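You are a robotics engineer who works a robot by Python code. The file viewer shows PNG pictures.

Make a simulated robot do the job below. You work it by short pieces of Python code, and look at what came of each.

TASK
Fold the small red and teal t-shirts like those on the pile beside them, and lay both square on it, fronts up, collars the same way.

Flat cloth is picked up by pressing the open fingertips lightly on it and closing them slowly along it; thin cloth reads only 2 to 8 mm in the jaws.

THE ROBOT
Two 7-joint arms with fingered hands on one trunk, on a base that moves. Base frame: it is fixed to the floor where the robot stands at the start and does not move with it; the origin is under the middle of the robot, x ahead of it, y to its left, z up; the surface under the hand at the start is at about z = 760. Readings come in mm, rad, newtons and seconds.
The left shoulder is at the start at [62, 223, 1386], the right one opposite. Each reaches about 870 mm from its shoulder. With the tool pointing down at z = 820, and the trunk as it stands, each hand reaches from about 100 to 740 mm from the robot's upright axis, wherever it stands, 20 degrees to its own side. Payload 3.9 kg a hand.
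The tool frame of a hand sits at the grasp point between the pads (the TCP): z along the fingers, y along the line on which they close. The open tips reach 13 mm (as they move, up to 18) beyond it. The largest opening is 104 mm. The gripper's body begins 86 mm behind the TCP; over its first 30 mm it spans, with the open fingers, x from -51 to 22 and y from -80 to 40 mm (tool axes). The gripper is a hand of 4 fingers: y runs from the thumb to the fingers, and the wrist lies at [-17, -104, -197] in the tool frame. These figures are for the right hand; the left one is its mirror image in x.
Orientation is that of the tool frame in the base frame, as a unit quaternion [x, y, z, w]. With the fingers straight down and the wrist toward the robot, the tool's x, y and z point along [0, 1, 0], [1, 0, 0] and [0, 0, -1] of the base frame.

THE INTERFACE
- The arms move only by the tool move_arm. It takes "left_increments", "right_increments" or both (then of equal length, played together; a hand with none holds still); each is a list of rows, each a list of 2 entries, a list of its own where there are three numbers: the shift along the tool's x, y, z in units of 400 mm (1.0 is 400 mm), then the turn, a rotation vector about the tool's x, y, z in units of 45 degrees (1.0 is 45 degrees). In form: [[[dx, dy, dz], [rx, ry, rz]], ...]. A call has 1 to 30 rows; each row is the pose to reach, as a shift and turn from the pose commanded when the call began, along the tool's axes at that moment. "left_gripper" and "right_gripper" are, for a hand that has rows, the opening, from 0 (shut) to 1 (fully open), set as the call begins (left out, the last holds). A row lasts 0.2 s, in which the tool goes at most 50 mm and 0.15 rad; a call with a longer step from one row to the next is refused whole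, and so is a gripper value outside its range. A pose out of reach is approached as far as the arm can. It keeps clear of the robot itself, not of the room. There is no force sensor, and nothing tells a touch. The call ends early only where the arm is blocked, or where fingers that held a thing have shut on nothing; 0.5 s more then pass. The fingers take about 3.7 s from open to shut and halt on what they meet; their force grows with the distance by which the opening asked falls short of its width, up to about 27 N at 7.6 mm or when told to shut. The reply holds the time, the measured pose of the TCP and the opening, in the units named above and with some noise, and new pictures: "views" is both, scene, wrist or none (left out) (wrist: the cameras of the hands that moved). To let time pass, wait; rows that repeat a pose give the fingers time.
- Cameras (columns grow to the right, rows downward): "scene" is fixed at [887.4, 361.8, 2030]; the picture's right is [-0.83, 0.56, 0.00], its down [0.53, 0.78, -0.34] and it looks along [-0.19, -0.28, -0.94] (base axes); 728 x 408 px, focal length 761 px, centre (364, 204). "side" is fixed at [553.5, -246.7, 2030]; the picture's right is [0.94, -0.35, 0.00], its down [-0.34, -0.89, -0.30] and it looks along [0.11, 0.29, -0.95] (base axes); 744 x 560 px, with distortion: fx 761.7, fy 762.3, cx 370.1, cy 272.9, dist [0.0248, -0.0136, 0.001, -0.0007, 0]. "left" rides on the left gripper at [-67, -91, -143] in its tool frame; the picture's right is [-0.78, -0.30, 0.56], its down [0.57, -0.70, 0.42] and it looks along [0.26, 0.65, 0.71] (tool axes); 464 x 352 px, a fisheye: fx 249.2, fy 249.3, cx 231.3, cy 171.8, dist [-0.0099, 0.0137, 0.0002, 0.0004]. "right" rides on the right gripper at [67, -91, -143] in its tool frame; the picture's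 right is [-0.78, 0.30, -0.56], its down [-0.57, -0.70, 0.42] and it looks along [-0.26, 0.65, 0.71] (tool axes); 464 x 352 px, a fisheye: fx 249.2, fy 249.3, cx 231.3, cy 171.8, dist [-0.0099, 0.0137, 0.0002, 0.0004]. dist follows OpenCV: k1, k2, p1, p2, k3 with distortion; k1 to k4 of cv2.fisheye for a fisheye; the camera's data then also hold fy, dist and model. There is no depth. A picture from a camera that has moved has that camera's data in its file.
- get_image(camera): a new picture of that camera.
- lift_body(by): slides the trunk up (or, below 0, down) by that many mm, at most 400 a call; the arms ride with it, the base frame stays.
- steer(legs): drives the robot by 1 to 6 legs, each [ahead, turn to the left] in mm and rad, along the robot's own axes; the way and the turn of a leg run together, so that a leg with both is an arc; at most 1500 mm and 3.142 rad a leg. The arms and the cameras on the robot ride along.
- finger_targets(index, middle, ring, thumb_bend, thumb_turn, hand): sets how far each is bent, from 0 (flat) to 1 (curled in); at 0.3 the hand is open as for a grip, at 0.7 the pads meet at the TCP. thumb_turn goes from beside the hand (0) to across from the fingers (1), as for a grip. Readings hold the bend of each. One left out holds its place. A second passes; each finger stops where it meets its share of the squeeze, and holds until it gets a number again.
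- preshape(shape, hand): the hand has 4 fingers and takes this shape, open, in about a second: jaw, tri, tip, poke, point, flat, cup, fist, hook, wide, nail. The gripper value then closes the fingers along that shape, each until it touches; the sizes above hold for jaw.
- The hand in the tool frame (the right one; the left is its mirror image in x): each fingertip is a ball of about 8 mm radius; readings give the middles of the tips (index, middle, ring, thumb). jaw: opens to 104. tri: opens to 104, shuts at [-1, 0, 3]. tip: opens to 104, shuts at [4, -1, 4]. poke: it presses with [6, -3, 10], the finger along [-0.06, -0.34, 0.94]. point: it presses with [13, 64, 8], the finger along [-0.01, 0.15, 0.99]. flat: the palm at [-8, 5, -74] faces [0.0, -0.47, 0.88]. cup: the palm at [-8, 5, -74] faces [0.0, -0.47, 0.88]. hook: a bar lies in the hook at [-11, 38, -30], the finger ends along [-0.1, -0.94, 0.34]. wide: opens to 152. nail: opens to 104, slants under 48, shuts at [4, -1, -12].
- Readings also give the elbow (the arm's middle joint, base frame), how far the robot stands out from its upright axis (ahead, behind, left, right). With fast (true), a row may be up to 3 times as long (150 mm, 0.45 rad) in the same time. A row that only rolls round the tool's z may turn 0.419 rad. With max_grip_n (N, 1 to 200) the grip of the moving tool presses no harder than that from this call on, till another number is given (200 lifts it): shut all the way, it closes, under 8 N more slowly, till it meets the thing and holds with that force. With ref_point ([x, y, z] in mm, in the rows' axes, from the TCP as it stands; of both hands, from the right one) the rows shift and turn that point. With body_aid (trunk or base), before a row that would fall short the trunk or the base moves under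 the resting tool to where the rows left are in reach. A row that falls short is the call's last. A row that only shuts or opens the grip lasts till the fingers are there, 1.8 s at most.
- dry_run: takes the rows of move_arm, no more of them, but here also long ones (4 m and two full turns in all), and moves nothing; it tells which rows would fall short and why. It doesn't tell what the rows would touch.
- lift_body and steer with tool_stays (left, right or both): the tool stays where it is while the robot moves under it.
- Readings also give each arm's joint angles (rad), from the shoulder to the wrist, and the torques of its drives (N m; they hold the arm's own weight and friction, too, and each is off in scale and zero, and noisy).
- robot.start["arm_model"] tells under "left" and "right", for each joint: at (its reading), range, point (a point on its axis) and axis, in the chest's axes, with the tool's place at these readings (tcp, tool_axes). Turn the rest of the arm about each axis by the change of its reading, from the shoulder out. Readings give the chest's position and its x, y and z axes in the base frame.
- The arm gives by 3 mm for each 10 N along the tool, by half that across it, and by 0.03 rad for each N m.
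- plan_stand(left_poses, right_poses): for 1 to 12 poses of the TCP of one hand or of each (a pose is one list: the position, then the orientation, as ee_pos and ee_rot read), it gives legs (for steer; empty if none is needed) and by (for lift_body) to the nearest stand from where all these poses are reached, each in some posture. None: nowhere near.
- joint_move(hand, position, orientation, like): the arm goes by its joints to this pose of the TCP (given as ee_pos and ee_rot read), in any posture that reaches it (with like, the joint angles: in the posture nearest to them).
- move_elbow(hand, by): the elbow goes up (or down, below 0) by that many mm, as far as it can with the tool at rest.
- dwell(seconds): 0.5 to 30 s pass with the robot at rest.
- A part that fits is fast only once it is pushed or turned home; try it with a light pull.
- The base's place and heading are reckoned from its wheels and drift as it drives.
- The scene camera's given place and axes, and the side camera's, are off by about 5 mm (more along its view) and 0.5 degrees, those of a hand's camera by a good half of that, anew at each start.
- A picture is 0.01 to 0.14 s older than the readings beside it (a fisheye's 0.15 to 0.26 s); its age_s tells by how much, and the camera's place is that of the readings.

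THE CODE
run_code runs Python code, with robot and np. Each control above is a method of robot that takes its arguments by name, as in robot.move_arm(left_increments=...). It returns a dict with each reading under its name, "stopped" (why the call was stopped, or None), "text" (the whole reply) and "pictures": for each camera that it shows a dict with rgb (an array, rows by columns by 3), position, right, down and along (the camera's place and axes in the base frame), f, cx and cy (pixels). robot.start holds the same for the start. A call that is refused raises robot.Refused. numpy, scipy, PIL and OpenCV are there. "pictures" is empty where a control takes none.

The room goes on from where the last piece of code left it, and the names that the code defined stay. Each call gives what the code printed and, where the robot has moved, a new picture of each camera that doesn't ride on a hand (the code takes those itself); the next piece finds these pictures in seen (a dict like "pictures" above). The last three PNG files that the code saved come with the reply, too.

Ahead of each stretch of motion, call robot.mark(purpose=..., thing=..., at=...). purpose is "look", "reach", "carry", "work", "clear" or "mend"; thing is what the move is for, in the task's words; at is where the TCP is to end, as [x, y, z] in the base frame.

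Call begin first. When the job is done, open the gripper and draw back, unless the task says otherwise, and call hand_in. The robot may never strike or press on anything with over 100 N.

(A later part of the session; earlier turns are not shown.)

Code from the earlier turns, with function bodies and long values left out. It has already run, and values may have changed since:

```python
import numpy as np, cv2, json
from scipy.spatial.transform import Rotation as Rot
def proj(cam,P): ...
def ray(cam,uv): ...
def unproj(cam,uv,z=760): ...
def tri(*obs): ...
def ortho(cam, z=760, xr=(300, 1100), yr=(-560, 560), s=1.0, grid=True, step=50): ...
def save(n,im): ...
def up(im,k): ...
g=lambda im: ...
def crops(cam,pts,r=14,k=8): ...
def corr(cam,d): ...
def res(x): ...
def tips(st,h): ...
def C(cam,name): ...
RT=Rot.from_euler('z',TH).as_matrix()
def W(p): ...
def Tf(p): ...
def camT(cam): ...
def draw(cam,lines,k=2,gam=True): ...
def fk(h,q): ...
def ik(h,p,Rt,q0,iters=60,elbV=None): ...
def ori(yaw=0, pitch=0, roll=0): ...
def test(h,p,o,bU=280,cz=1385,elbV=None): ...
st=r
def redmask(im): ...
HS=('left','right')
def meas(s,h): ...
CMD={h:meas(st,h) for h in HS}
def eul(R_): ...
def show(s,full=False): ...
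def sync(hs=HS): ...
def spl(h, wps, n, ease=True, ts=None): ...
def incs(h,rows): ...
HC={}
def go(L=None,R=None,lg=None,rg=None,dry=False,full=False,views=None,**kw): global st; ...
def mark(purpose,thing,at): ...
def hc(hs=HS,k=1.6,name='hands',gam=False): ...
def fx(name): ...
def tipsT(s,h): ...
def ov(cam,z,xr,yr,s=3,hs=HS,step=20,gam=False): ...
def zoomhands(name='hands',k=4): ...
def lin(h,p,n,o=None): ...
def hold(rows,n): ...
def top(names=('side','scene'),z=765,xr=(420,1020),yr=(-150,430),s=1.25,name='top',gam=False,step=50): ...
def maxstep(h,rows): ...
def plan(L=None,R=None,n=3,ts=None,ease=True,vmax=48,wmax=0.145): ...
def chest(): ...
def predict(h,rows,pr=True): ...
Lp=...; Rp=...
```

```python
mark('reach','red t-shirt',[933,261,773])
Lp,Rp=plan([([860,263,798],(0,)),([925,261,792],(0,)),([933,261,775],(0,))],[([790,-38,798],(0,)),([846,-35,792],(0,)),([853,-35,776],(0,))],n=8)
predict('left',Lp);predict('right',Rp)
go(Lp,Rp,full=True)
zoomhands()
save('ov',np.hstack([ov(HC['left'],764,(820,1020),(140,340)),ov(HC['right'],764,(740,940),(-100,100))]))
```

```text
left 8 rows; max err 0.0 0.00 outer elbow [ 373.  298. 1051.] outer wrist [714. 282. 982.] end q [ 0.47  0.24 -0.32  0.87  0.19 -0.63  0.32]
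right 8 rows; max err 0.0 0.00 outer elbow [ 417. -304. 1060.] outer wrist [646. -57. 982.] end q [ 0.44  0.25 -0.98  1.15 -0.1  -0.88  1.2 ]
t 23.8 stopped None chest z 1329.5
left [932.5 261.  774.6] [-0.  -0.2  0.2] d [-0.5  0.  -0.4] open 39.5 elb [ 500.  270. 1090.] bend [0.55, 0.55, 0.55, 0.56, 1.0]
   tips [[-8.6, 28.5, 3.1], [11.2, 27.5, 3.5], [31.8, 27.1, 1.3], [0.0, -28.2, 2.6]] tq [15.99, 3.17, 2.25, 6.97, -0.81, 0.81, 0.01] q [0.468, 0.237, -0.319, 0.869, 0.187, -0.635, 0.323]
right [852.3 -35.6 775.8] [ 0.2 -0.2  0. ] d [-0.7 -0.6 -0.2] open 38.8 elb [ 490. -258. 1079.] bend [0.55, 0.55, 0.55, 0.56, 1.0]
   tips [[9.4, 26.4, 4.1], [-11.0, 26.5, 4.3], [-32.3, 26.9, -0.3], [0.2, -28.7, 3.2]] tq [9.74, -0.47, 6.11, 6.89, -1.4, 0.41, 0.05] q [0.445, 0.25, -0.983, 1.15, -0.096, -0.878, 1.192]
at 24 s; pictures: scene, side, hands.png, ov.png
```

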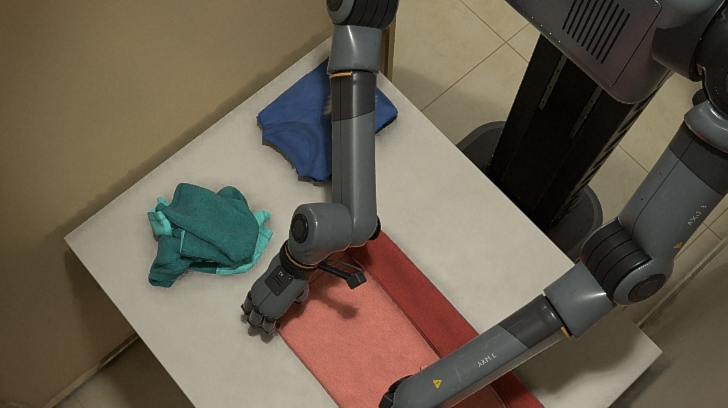

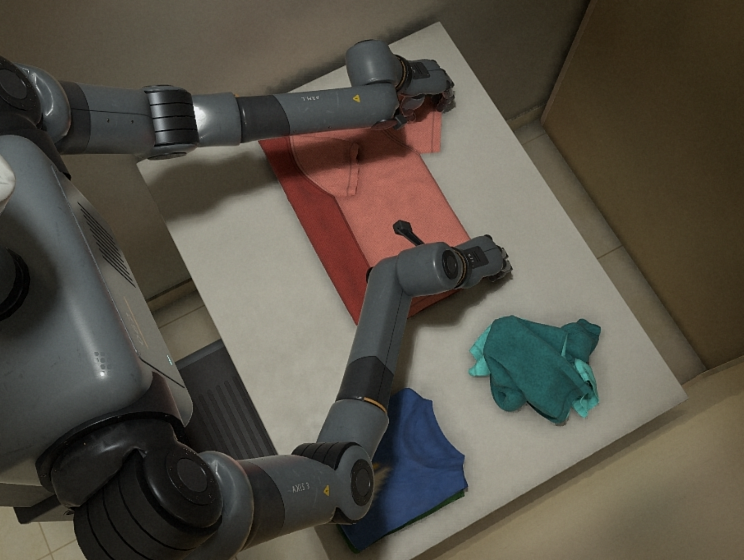

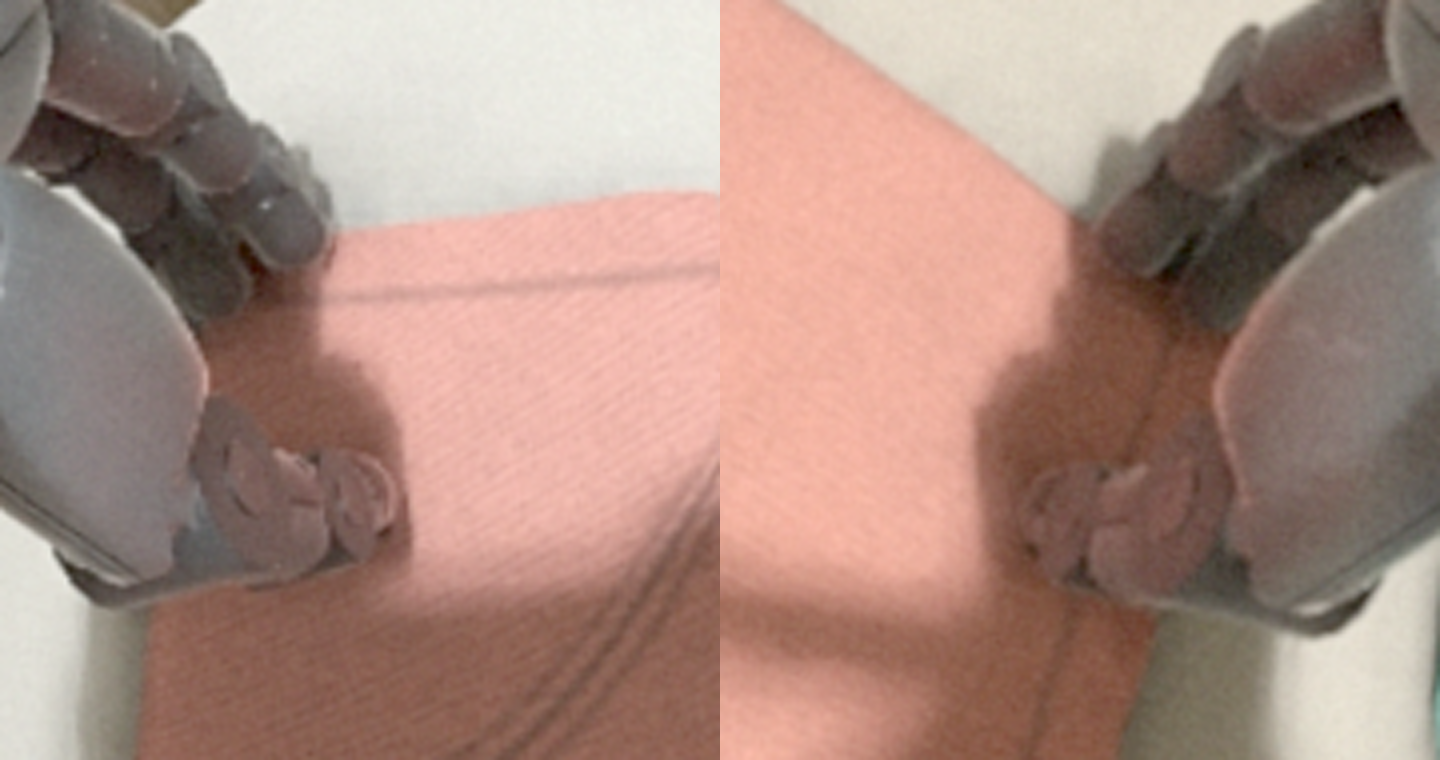

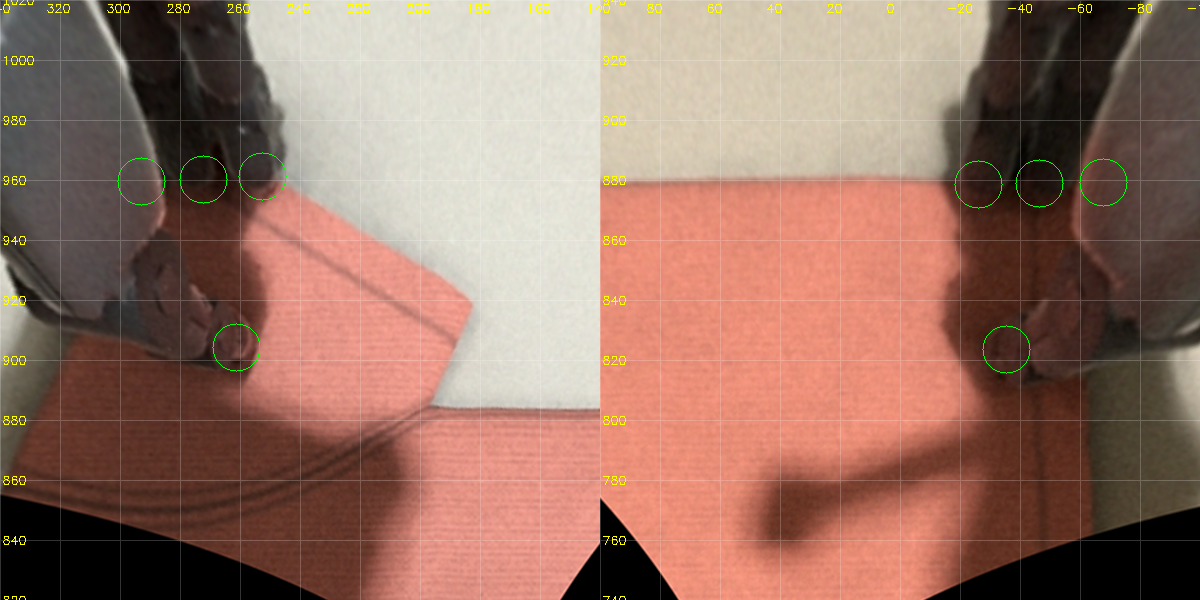

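```python
go(lin('left',[933,261,771],1),lin('right',[852,-35,772],1))
dl=meas(st,'left')[0][2]-771;dr=meas(st,'right')[0][2]-772
zl=771+np.clip(dl-1.5,-2.5,1);zr=772+np.clip(dr-1.5,-2.5,1);print(zl,zr)
mark('work','red t-shirt',[917,261,771])
go(hold(lin('left',[917,261,zl],6),2),hold(lin('right',[836,-35,zr],6),2),lg=0,rg=0,full=True)
zoomhands()
```

```text
t 24.9 stopped None chest z 1329.6
left [932.2 261.  771.2] [-0.   0.1  0.2] d [-0.8 -0.   0.2] open 39.7 elb [ 502.  268. 1091.] bend [0.55, 0.55, 0.55, 0.55, 1.0]
right [851.6 -35.5 773.6] [ 0.2 -0.2  0. ] d [-0.4 -0.5  1.6] open 39.0 elb [ 489. -257. 1078.] bend [0.55, 0.55, 0.55, 0.56, 1.0]
769.7 772.1
t 27.1 stopped None chest z 1329.7
left [917.1 260.5 771.4] [-0.1  0.3  0.2] d [ 0.1 -0.5  1.7] open 0.0 elb [ 484.  274. 1081.] bend [0.7, 0.71, 0.72, 0.7, 1.0]
   tips [[-6.9, 4.6, 4.8], [10.5, 3.5, 4.9], [28.4, 1.4, 0.5], [0.5, -10.0, 3.8]] tq [10.86, 3.57, 2.01, 4.47, -0.59, -0.39, -0.1] q [0.403, 0.241, -0.314, 0.949, 0.161, -0.646, 0.333]
right [835.8 -34.1 775.3] [0.2 0.  0.2] d [-0.2  0.9  3.2] open 0.0 elb [ 477. -264. 1074.] bend [0.68, 0.71, 0.72, 0.7, 1.0]
   tips [[7.1, 5.2, 4.6], [-10.9, 3.1, 4.5], [-29.2, 0.0, -0.1], [-1.0, -9.8, 4.5]] tq [6.99, -0.45, 3.74, 4.62, -0.27, -0.04, -0.04] q [0.4, 0.264, -0.986, 1.21, -0.133, -0.899, 1.206]
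at 27 s; pictures: scene, side, hands.png
```

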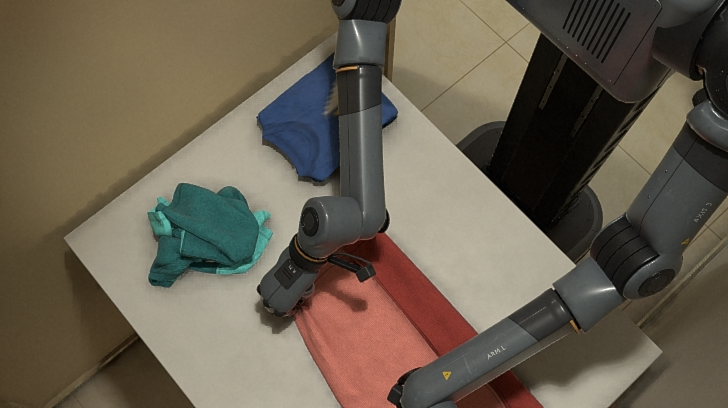

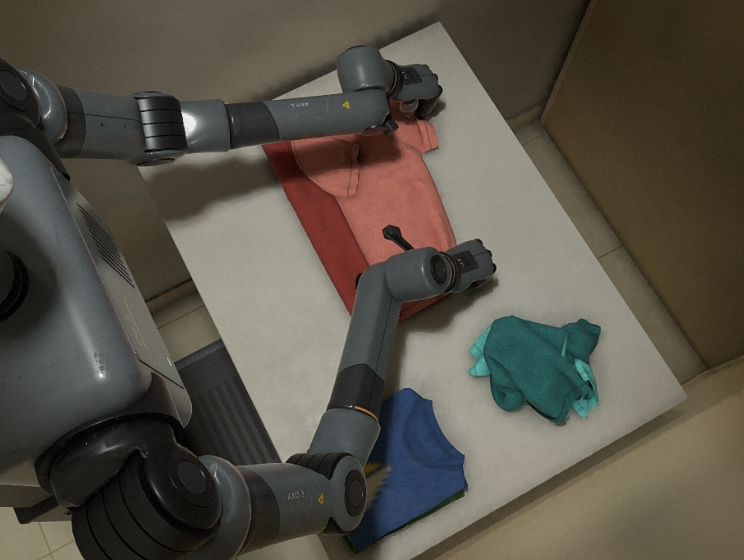

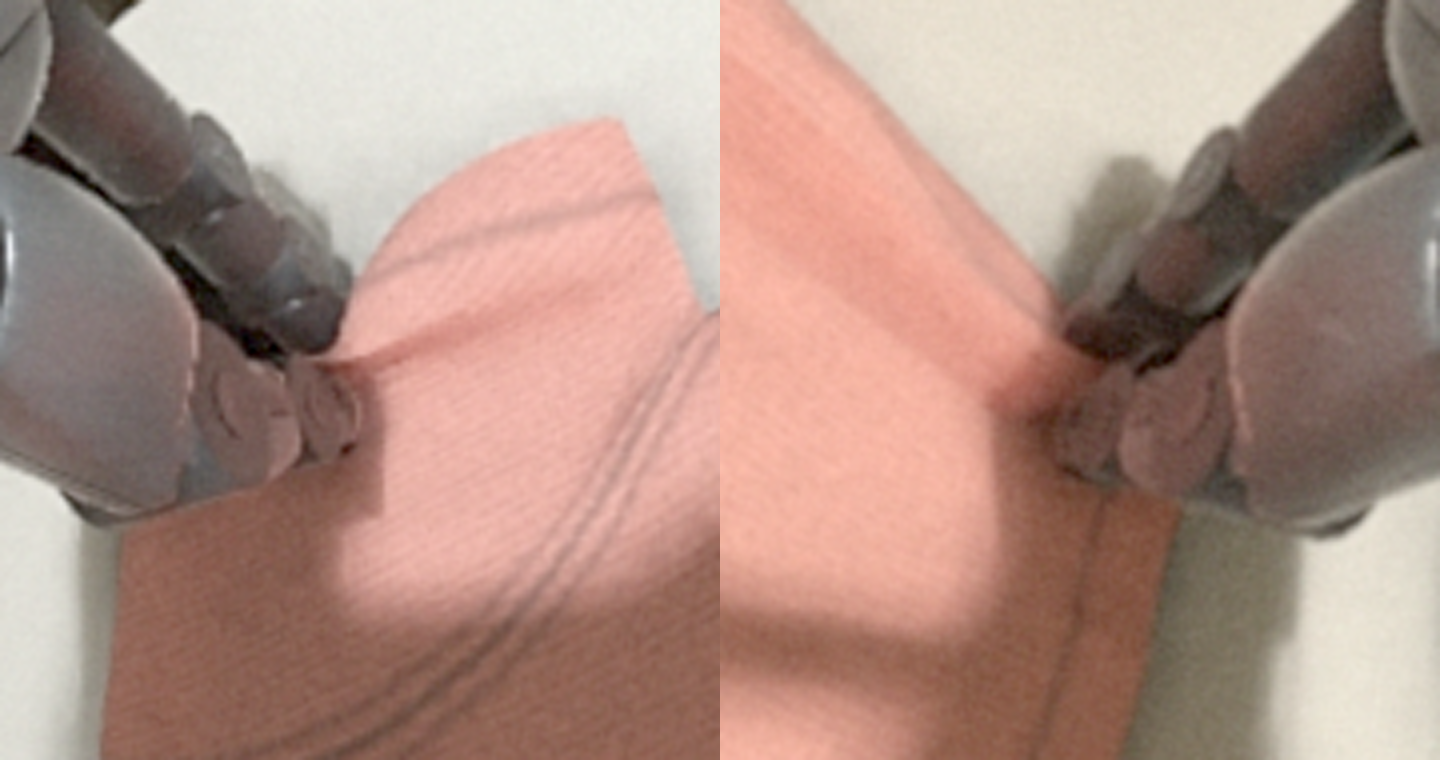

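```python
mark('work','red t-shirt',[712,261,796])
Lp,Rp=plan([([902,261,810],(0,5)),([848,261,850],(0,16)),([780,261,850],(0,29)),([718,261,803],(0,42))],
           [([834,-35,786],(0,5)),([817,-35,797],(0,16)),([797,-35,799],(0,29)),([775,-35,793],(0,42))],n=13,ts=[0.17,0.45,0.72,1])
predict('left',Lp);predict('right',Rp)
go(Lp,Rp)
hc()
top(('side','scene'),xr=(560,900),yr=(-100,420),s=1.4,gam=True)
top(HS,xr=(560,900),yr=(-100,420),s=1.4,name='top2')
```

```text
left 13 rows; max err 0.0 0.00 outer elbow [ 378.  294. 1051.] outer wrist [561. 278. 948.] end q [-0.49 -0.07 -0.06  1.51 -0.36  0.35  0.26]
right 13 rows; max err 0.0 0.00 outer elbow [ 409. -297. 1056.] outer wrist [579. -52. 887.] end q [ 0.18  0.34 -1.16  1.12 -1.41 -1.    2.25]
t 30.5 stopped None chest z 1330.3
left [716.3 261.4 802.6] [ 0.2 42.  -0.1] d [-1.7  0.4 -0.4] open 0.0 elb [ 223.  201. 1062.] bend [0.7, 0.71, 0.72, 0.7, 1.0]
right [774.3 -35.2 792.4] [-0.1 42.   0. ] d [-0.7 -0.2 -0.6] open 0.0 elb [ 410. -292. 1056.] bend [0.7, 0.71, 0.72, 0.7, 1.0]
at 31 s; pictures: scene, side, hands.png, top.png, top2.png
```

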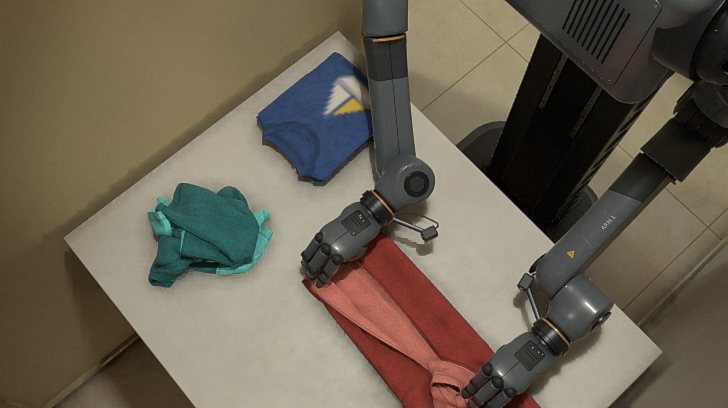

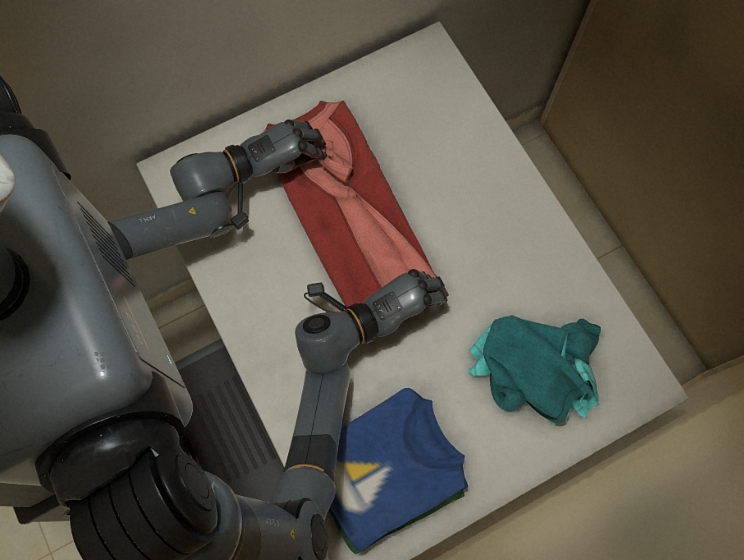

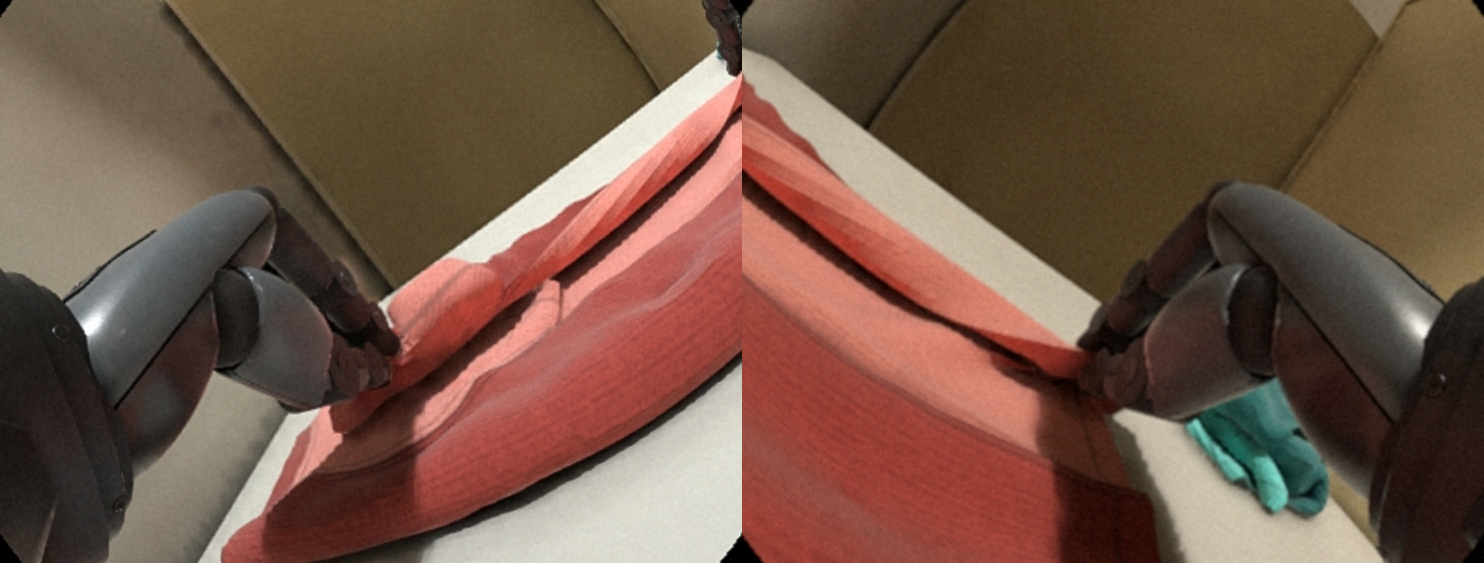

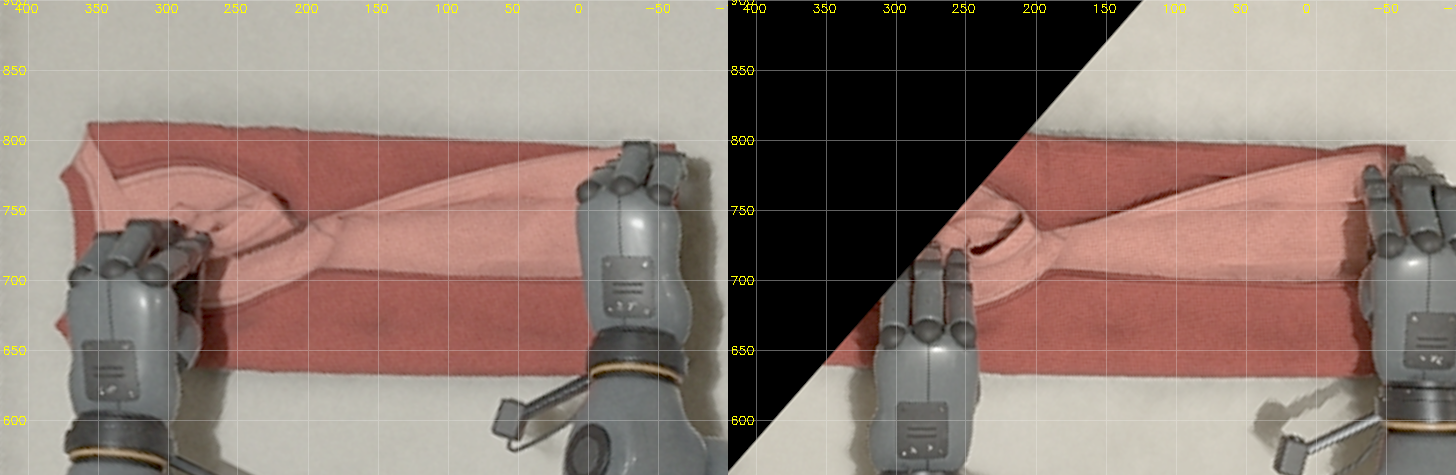

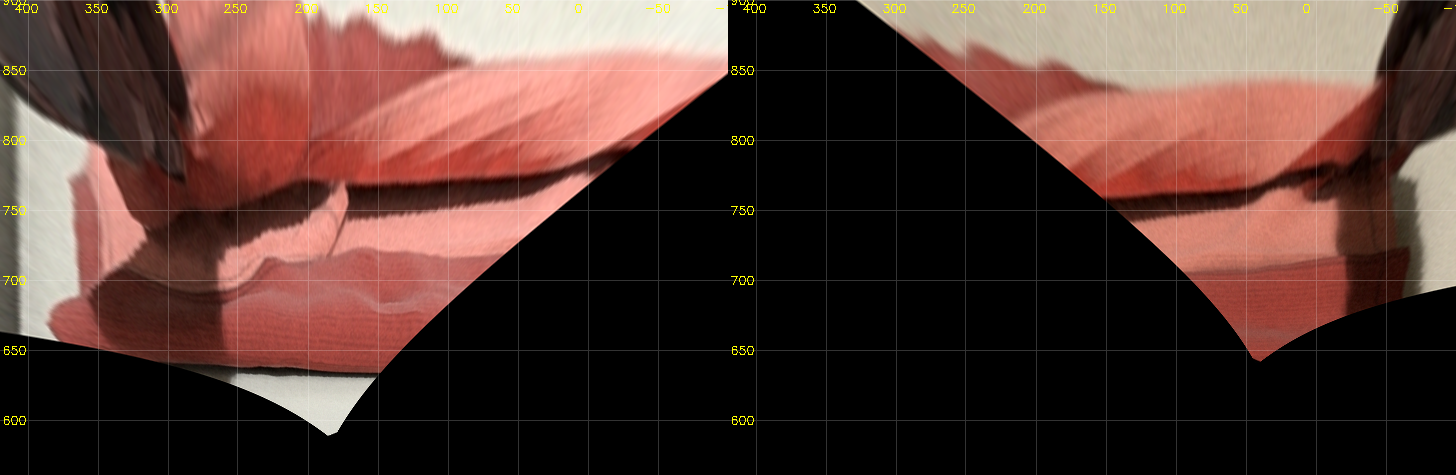

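```python
mark('clear','red t-shirt',[716,261,800])
go(lin('left',[718,261,799],2),lin('right',[785,-35,793],2))
go(lin('left',[716,261,800],4,(0,36)),lin('right',[783,-35,796],4,(0,36)),lg=0.36,rg=0.36)
hc(name='h1')
mark('work','red t-shirt',[640,263,791])
Lp,Rp=plan([([722,262,794],(0,10)),([724,263,790],(0,-9)),([640,263,791],(0,-10))],[([782,-37,790],(0,10)),([781,-39,786],(0,-9)),([705,-39,786],(0,-10))],n=12,ts=[0.38,0.64,1])
predict('left',Lp);predict('right',Rp)
go(Lp,Rp)
hc()
top(xr=(560,900),yr=(-100,420),s=1.4,gam=True)
```

```text
t 31.6 stopped None chest z 1329.8
left [716.7 260.7 798.4] [ 0.2 41.9 -0.2] d [-1.3 -0.3 -0.6] open 0.0 elb [ 224.  206. 1061.] bend [0.7, 0.71, 0.72, 0.7, 1.0]
right [784.2 -35.1 791.7] [-0.2 41.9  0.1] d [-0.8 -0.1 -1.3] open 0.0 elb [ 417. -290. 1056.] bend [0.7, 0.71, 0.72, 0.7, 1.0]
t 33.3 stopped None chest z 1329.9
left [715.8 261.1 798.8] [-0.1 36.1  0.3] d [-0.2  0.1 -1.2] open 38.4 elb [ 219.  209. 1063.] bend [0.55, 0.56, 0.56, 0.55, 1.0]
right [782.1 -35.3 795.6] [-0.2 36.1  0.2] d [-0.9 -0.3 -0.4] open 37.2 elb [ 408. -297. 1056.] bend [0.55, 0.55, 0.56, 0.56, 1.0]
left 13 rows; max err 0.0 0.00 outer elbow [ 302.  293. 1050.] outer wrist [ 602.  280. 1002.] end q [-0.44  0.29 -0.29  1.94  0.04 -0.99  0.27]
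right 13 rows; max err 0.0 0.00 outer elbow [ 395. -299. 1054.] outer wrist [709. -56. 996.] end q [ 0.11  0.35 -0.97  1.64 -0.13 -1.17  1.1 ]
t 36.4 stopped None chest z 1329.5
left [639.3 262.8 790.3] [ -0.1 -10.    0.1] d [-0.7 -0.2 -0.7] open 38.4 elb [ 230.  300. 1069.] bend [0.55, 0.56, 0.56, 0.55, 1.0]
right [704.4 -39.3 785.3] [-0.1 -9.8 -0.1] d [-0.6 -0.3 -0.7] open 37.0 elb [ 400. -304. 1056.] bend [0.55, 0.55, 0.56, 0.56, 1.0]
at 37 s; pictures: scene, side, h1.png, hands.png, top.png
```

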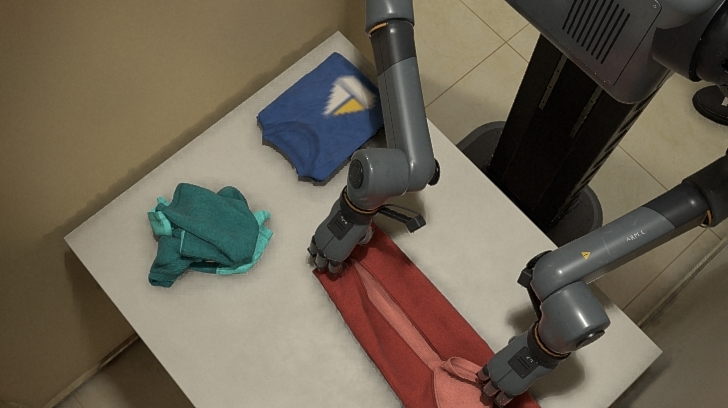

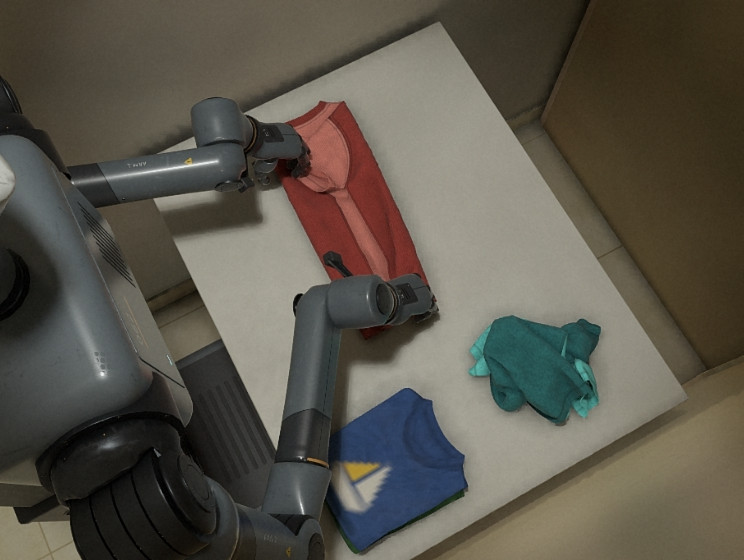

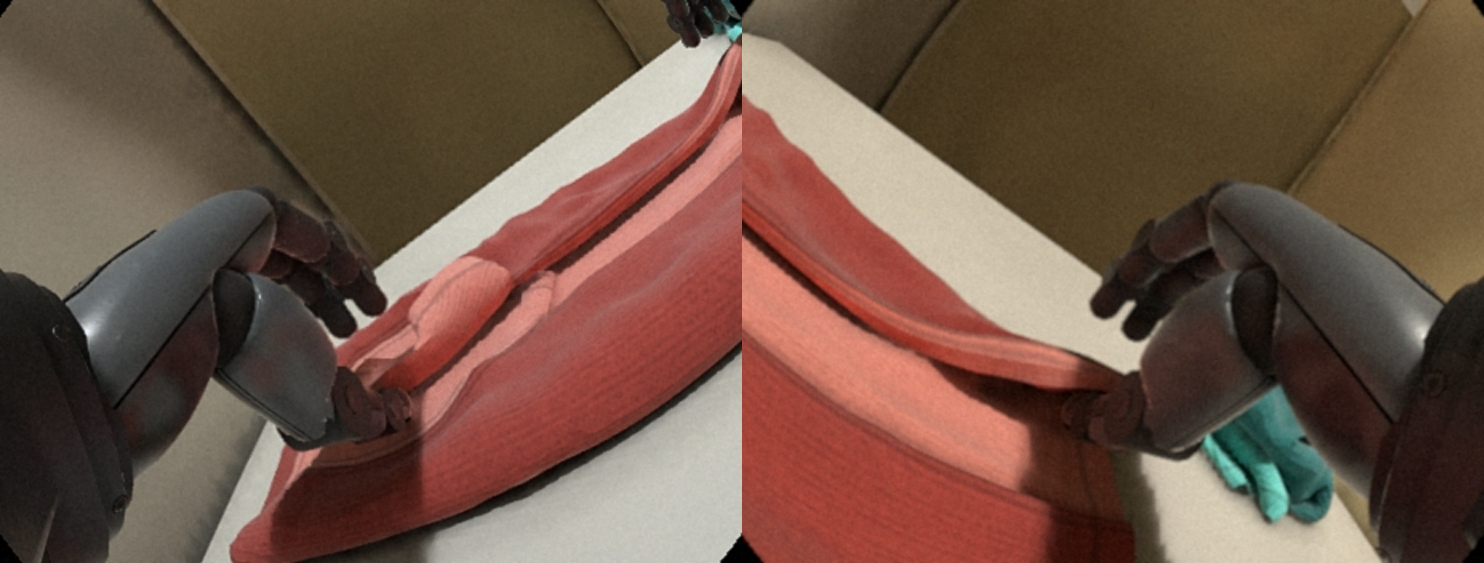

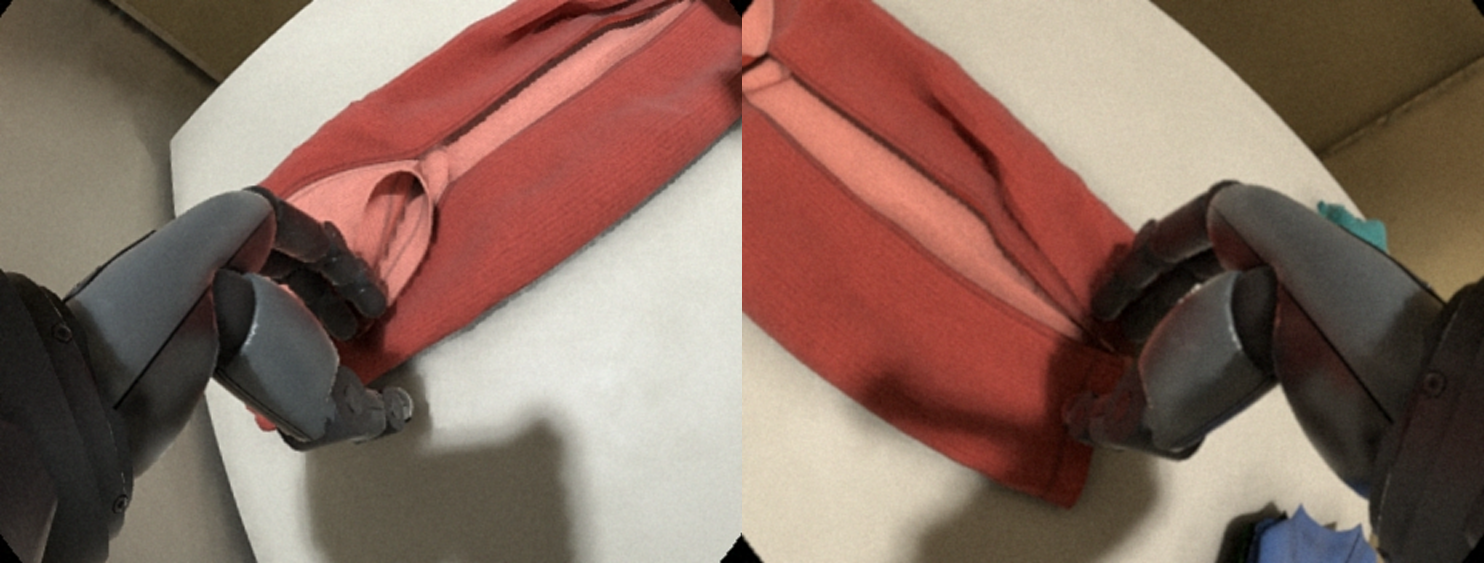

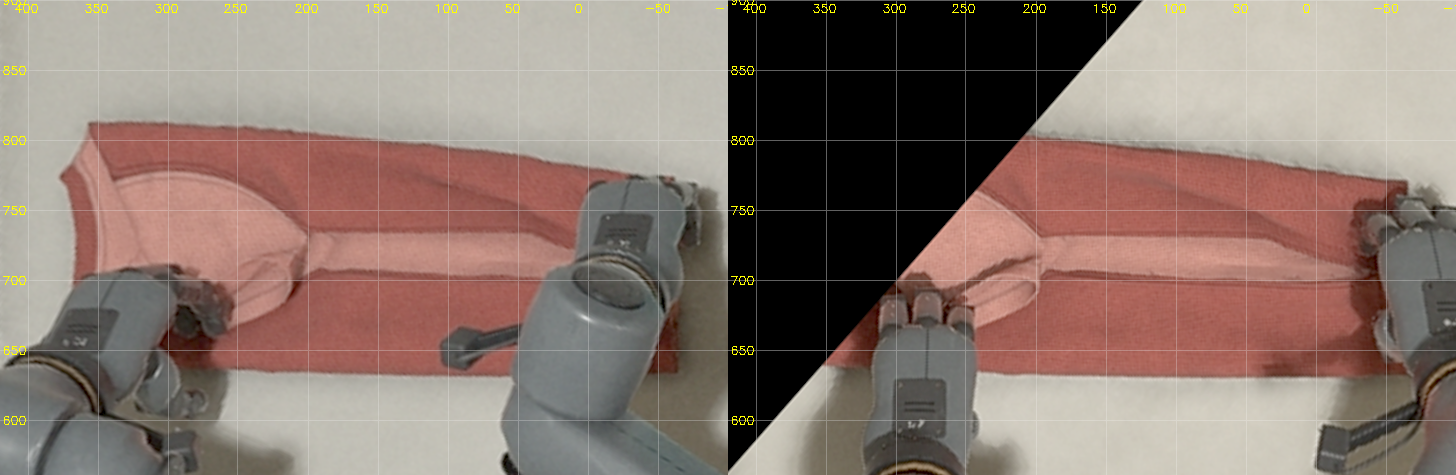

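```python
mark('mend','red t-shirt',[752,-39,800])
Lp,Rp=plan([([632,258,800],(0,-8)),([640,245,825],(0,-5))],[([748,-39,786],(0,-10)),([754,-39,806],(0,-8))],n=7,ts=[0.7,1])
go(Lp,Rp)
hc()
top(xr=(560,900),yr=(-100,420),s=1.4,gam=True)
def chk(h,wps,q0=None,dz=0,n=14,start=None,dyaw=0):
    c,A=chest();c=c+[0,0,dz];A=Rot.from_euler('z',dyaw,degrees=True).as_matrix()@A
    q=np.array(st[h+'_joint angles'] if q0 is None else q0)
    pr=np.r_[CMD[h][0],eul(CMD[h][1])] if start is None else start
    for p,o in wps:
        nx=np.r_[p,(list(o)+[0,0,0])[:3]];mx=0
        for u in np.linspace(0,1,n)[1:]:
            v=pr+(nx-pr)*u;q,e,er,P=ik(h,A.T@(v[:3]-c),A.T@ori(*v[3:]),q);mx=max(mx,e)
        P=P@A.T+c;pr=nx
        print(h,p,o,'err %.0f/%.0f %.2f'%(e,mx,er),'q',np.round(q,2),'elb',np.round(P[3]),'wr',np.round(P[5]))
    return q
for dz in(0,-70):
    print('cand1',dz);chk('left',[([724,338,776],(85,)),([724,160,960],(85,15)),([724,-35,800],(85,15))],dz=dz)
print('cand2');chk('left',[([724,268,776],(-90,)),([724,90,960],(-90,-15)),([724,-105,800],(-90,-30)),([780,-100,780],(-110,)),([600,-150,1050],(-60,)),([670,-205,830],(-30,-30))])
print('R');chk('right',[([665,-100,780],(-70,)),([520,-250,1050],(-20,)),([670,-320,830],(5,-30))])
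```

```text
t 38.5 stopped None chest z 1329.5
left [639.2 244.6 824.2] [ 0.  -4.9 -0. ] d [-0.8 -0.4 -0.8] open 38.4 elb [ 209.  289. 1075.] bend [0.55, 0.56, 0.56, 0.55, 1.0]
right [752.8 -39.4 805.3] [-0.2 -8.2 -0.1] d [-1.2 -0.4 -0.7] open 37.0 elb [ 429. -294. 1061.] bend [0.55, 0.55, 0.56, 0.56, 1.0]
cand1 0
left [724, 338, 776] (85,) err 0/0 0.00 q [ 0.01 -0.22  0.13  1.34 -0.89 -1.27  1.58] elb [ 370.  165. 1047.] wr [698. 236. 973.]
left [724, 160, 960] (85, 15) err 0/0 0.00 q [ 0.02 -0.37 -0.39  1.52 -1.25 -1.87  1.66] elb [ 371.  108. 1065.] wr [ 694.   10. 1123.]
left [724, -35, 800] (85, 15) err 187/187 0.25 q [ 1.   -0.37 -0.96  0.06  0.08 -1.51  2.6 ] elb [ 543.   62. 1184.] wr [ 816.  -68. 1012.]
cand1 -70
left [724, 338, 776] (85,) err 0/0 0.00 q [-0.03 -0.18  0.03  1.58 -0.82 -1.47  1.48] elb [360. 174. 974.] wr [698. 236. 973.]
left [724, 160, 960] (85, 15) err 3/3 0.01 q [ 0.1  -0.37 -0.41  1.65 -1.29 -1.98  1.5 ] elb [389. 107. 998.] wr [ 694.   12. 1122.]
left [724, -35, 800] (85, 15) err 30/36 0.04 q [ 0.59 -0.37 -0.89  0.68 -0.3  -1.98  2.47] elb [ 483.   84. 1045.] wr [ 706. -163.  950.]
cand2
left [724, 268, 776] (-90,) err 0/0 0.00 q [ 0.27  0.82 -0.64  1.43  1.55 -1.09 -1.47] elb [ 431.  419. 1135.] wr [741. 372. 973.]
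left [724, 90, 960] (-90, -15) err 0/0 0.00 q [ 0.53  0.77 -0.82  2.03  1.11 -1.39 -0.52] elb [ 499.  396. 1155.] wr [ 741.  140. 1177.]
left [724, -105, 800] (-90, -30) err 0/0 0.00 q [ 0.8  -0.03 -1.27  1.04  0.82 -1.21 -0.38] elb [ 549.  161. 1131.] wr [ 741. -113. 1022.]
left [780, -100, 780] (-110,) err 0/0 0.00 q [ 0.9  -0.09 -0.96  0.54  1.46 -1.04 -1.5 ] elb [ 568.  141. 1158.] wr [831.  -8. 977.]
left [600, -150, 1050] (-60,) err 0/0 0.00 q [ 0.47  0.2  -1.15  2.21  0.29 -1.53  0.44] elb [ 486.  245. 1078.] wr [ 562.  -51. 1247.]
left [670, -205, 830] (-30, -30) err 0/0 0.00 q [ 0.68 -0.3  -1.13  0.92  0.41 -1.34  0.72] elb [ 501.   95. 1120.] wr [ 685. -194. 1052.]
R
right [665, -100, 780] (-70,) err 0/0 0.00 q [-0.06  0.04 -0.81  1.45 -0.59 -1.68  2.06] elb [ 345. -214. 1039.] wr [613.  -8. 977.]
right [520, -250, 1050] (-20,) err 182/182 0.37 q [-1.12  0.56 -0.39  2.48 -0.48 -1.13  0.81] elb [  82. -326. 1218.] wr [ 402. -254. 1109.]
right [670, -320, 830] (5, -30) err 0/185 0.00 q [-0.05 -0.07  0.19  1.76 -0.03 -1.58 -0.29] elb [ 357. -208. 1040.] wr [ 679. -336. 1052.]
at 38 s; pictures: scene, side, hands.png, top.png
```

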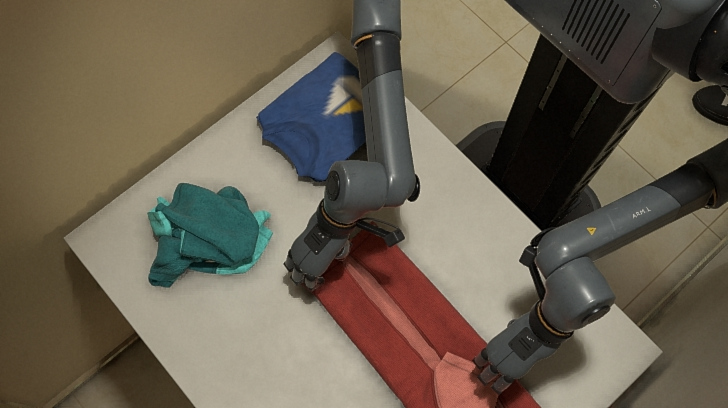

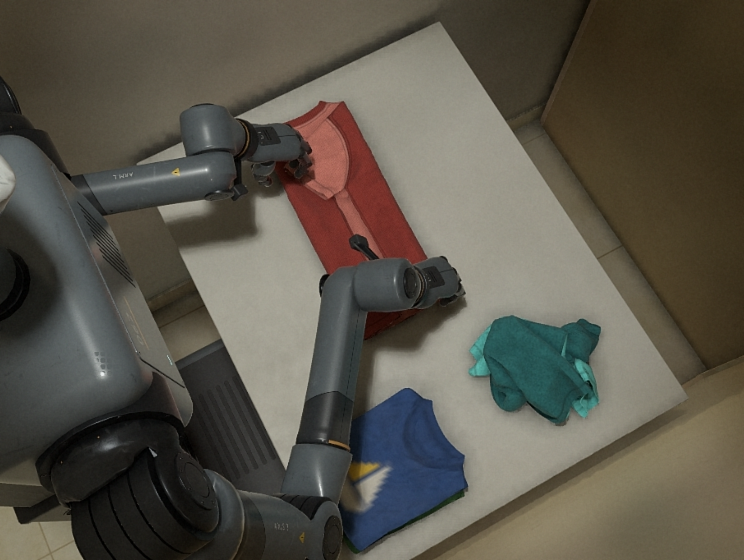

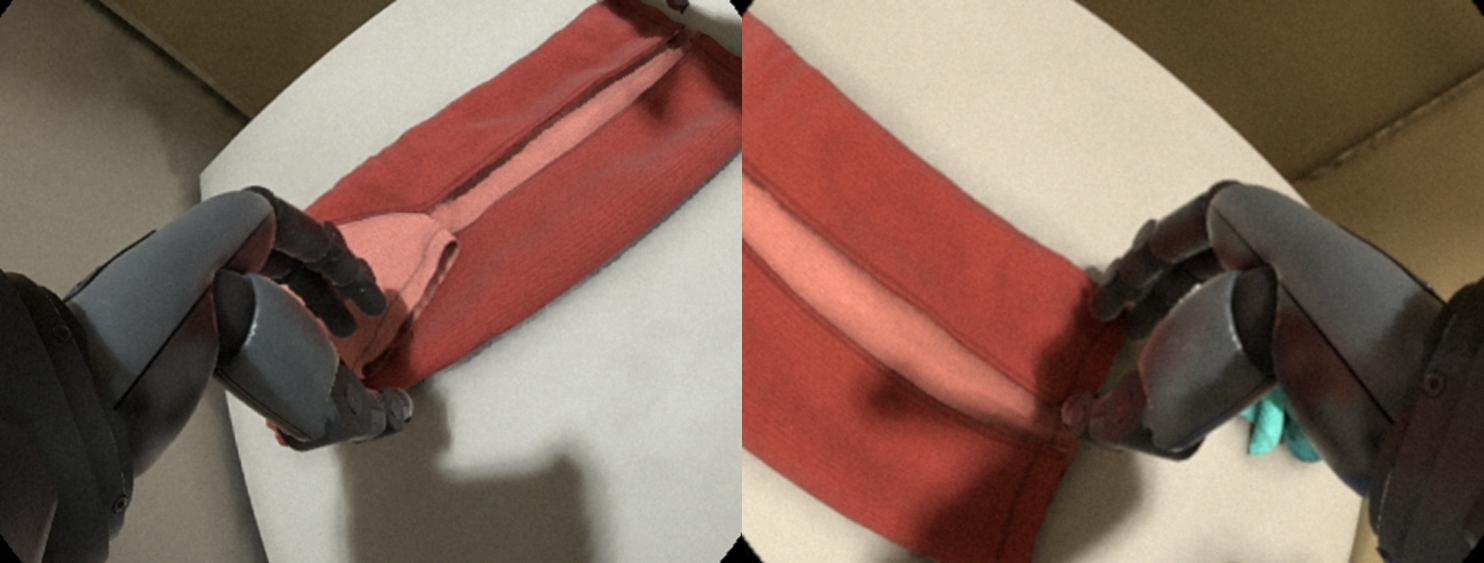

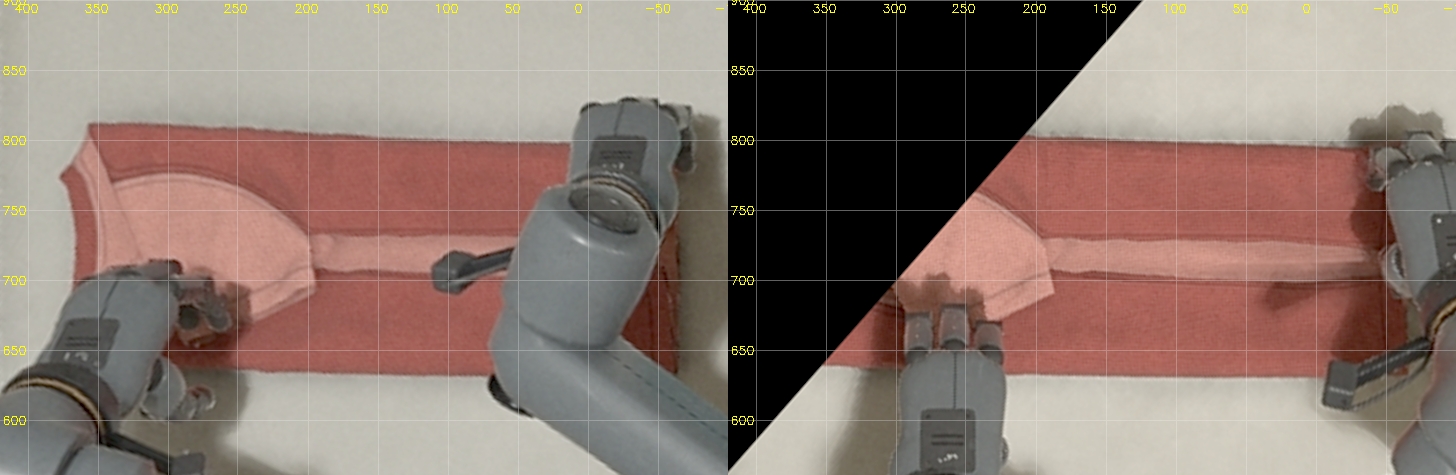

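```python
def bytip(h,p,o,k=3):
    return np.array(p,float)-ori(*o)@np.array(st[h+'_fingertips'][k])
A0=np.array([722,343.]);B0=np.array([711,-35.]);Lab=np.linalg.norm(A0-B0);a0=np.degrees(np.arctan2(*(B0-A0)[::-1]));c0=(A0+B0)/2
c1=np.array([672,15.]);a1=-2
def ends(u):
    a=np.radians(a0+(a1-a0)*u);c=c0+(c1-c0)*np.array([u**1.0,u**1.25]);d=np.array([np.cos(a),np.sin(a)])
    return c-d*Lab/2,c+d*Lab/2,c,d
for u in(0,.25,.5,.75,1):
    A_,B_,c,d=ends(u);n_=np.array([-d[1],d[0]]);print(u,A_.round(),B_.round(),'hem corners',(B_+28*d+85*n_).round(),(B_+28*d-85*n_).round())
oL=lambda u:(15-45*u,18);oR=lambda u:(10*u,18)
qL=chk('left',[(list(np.round(bytip('left',[*ends(u)[0],769],oL(u)))),oL(u)) for u in(0,.5,1)]+[([485,72,780],(-25,)),([660,72,960],(-25,-12)),([850,62,800],(-25,-25)),([620,-120,1060],(-30,-10)),([660,-205,830],(-30,-30))])
qR=chk('right',[(list(np.round(bytip('right',[*ends(u)[1],769],oR(u)))),oR(u)) for u in(0,.5,1)]+[([485,-38,780],(25,)),([660,-38,960],(25,-12)),([850,-50,800],(25,-25)),([620,-230,1060],(15,-10)),([660,-320,830],(10,-30))])
```

```text
0 [722. 343.] [711. -35.] hem corners [795. -65.] [625. -61.]
0.25 [638. 306.] [772. -47.] hem corners [862. -43.] [ 703. -104.]
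0.5 [565. 233.] [824. -42.] hem corners [905.  -5.] [ 781. -121.]
0.75 [511. 135.] [855. -21.] hem corners [916.  45.] [ 846. -110.]
1 [483.  22.] [861.   8.] hem corners [892.  92.] [886. -78.]
left [np.float64(747.0), np.float64(349.0), np.float64(781.0)] (15, 18) err 0/0 0.00 q [-0.31  0.04  0.    1.56 -0.35 -0.33  0.47] elb [ 273.  231. 1046.] wr [588. 324. 936.]
left [np.float64(590.0), np.float64(230.0), np.float64(781.0)] (-7.5, 18) err 0/0 0.00 q [-0.79  0.24 -0.33  1.85 -0.33 -0.09  0.37] elb [ 137.  259. 1114.] wr [434. 268. 936.]
left [np.float64(505.0), np.float64(8.0), np.float64(781.0)] (-30, 18) err 0/0 0.00 q [-0.92  0.1  -0.7   1.79 -0.58 -0.04  0.15] elb [ 112.  201. 1136.] wr [375. 103. 936.]
left [485, 72, 780] (-25,) err 0/0 0.00 q [-0.88  0.25 -0.72  1.99 -0.46 -0.51  0.21] elb [ 113.  245. 1136.] wr [398. 131. 977.]
left [660, 72, 960] (-25, -12) err 0/0 0.00 q [-0.18  0.03 -0.61  2.22 -0.11 -1.62  0.06] elb [ 308.  214. 1040.] wr [ 612.  113. 1174.]
left [850, 62, 800] (-25, -25) err 0/0 0.00 q [ 0.59 -0.06 -0.39  0.88  0.19 -1.21  0.05] elb [ 521.  178. 1103.] wr [ 847.   82. 1022.]
left [620, -120, 1060] (-30, -10) err 0/0 0.00 q [ 0.06 -0.29 -1.02  2.01 -0.34 -1.85  0.33] elb [ 368.  116. 1061.] wr [ 569.  -71. 1272.]
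left [660, -205, 830] (-30, -30) err 0/0 0.00 q [ 0.55 -0.37 -0.99  0.92  0.2  -1.38  0.63] elb [ 473.   84. 1110.] wr [ 675. -194. 1052.]
right [np.float64(735.0), np.float64(-36.0), np.float64(781.0)] (0, 18) err 0/0 0.00 q [ 0.05  0.38 -1.05  1.44 -0.87 -0.88  1.64] elb [ 372. -305. 1052.] wr [575. -53. 936.]
right [np.float64(848.0), np.float64(-42.0), np.float64(781.0)] (5.0, 18) err 0/0 0.00 q [ 0.3   0.32 -1.    1.16 -0.69 -0.65  1.58] elb [ 451. -284. 1066.] wr [690. -73. 936.]
right [np.float64(885.0), np.float64(11.0), np.float64(781.0)] (10, 18) err 0/0 0.00 q [ 0.46  0.18 -1.03  0.91 -0.68 -0.55  1.59] elb [ 491. -237. 1077.] wr [730. -33. 936.]
right [485, -38, 780] (25,) err 0/0 0.00 q [-0.23  0.74 -1.33  1.94 -0.73 -0.86  1.3 ] elb [ 285. -397. 1103.] wr [397. -97. 977.]
right [660, -38, 960] (25, -12) err 0/0 0.00 q [ 0.29  0.68 -0.99  2.29  0.29 -1.49  0.83] elb [ 445. -378. 1105.] wr [ 612.  -79. 1174.]
right [850, -50, 800] (25, -25) err 0/0 0.00 q [ 0.74  0.27 -1.01  1.02  0.72 -1.09  0.4 ] elb [ 563. -246. 1132.] wr [ 847.  -70. 1022.]
right [620, -230, 1060] (15, -10) err 58/59 0.18 q [-0.27  0.06 -0.15  2.48  0.11 -1.93 -0.09] elb [ 292. -236. 1043.] wr [ 589. -263. 1223.]
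right [660, -320, 830] (10, -30) err 0/23 0.00 q [-0.06 -0.13  0.23  1.78 -0.07 -1.59 -0.43] elb [ 355. -192. 1041.] wr [ 671. -335. 1052.]
at 38 s; pictures: none, as the robot has not moved
```

```python
pL=bytip('left',[*A0,771],oL(0));pR=bytip('right',[*B0,772],oR(0))
mark('reach','red t-shirt',pL)
Lp,Rp=plan([(pL+[-25,-25,32],(11,13)),(pL+[0,0,12],oL(0)),(pL,oL(0))],[(pR+[5,0,20],(0,11)),(pR+[0,0,10],oR(0)),(pR,oR(0))],n=8,ts=[0.55,0.82,1])
predict('left',Lp);predict('right',Rp)
go(Lp,Rp,full=True)
zoomhands()
save('ov',np.hstack([ov(HC['left'],764,(640,840),(220,420)),ov(HC['right'],764,(620,820),(-100,100))]))
```

```text
left 8 rows; max err 0.0 0.00 outer elbow [ 211.  289. 1074.] outer wrist [588. 324. 938.] end q [-0.31  0.04 -0.    1.56 -0.35 -0.34  0.47]
right 8 rows; max err 0.0 0.00 outer elbow [ 374. -309. 1054.] outer wrist [ 670.  -55. 1013.] end q [ 0.04  0.38 -1.05  1.45 -0.86 -0.88  1.63]
t 40.4 stopped None chest z 1329.1
left [745.8 349.  782.1] [14.7 18.   0.1] d [-1.  -0.3 -0.8] open 38.4 elb [ 267.  259. 1049.] bend [0.55, 0.56, 0.56, 0.55, 1.0]
   tips [[-8.6, 26.9, 3.9], [10.5, 25.6, 4.5], [31.8, 26.8, -0.6], [0.4, -28.0, 3.4]] tq [4.61, 1.9, 2.01, 8.02, -0.87, 0.79, 0.0] q [-0.325, 0.143, -0.079, 1.539, -0.476, -0.326, 0.716]
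right [734.3 -36.4 783.3] [-0.3 18.1  0.2] d [-1.1 -0.1 -0.2] open 37.0 elb [ 374. -307. 1053.] bend [0.55, 0.55, 0.56, 0.56, 1.0]
   tips [[9.1, 27.2, 3.8], [-11.0, 26.2, 3.9], [-31.8, 26.0, 0.9], [1.3, -26.8, 3.4]] tq [4.94, -1.54, 3.89, 7.63, -1.01, 0.04, -0.08] q [0.054, 0.387, -1.063, 1.457, -0.857, -0.89, 1.648]
at 40 s; pictures: scene, side, hands.png, ov.png
```

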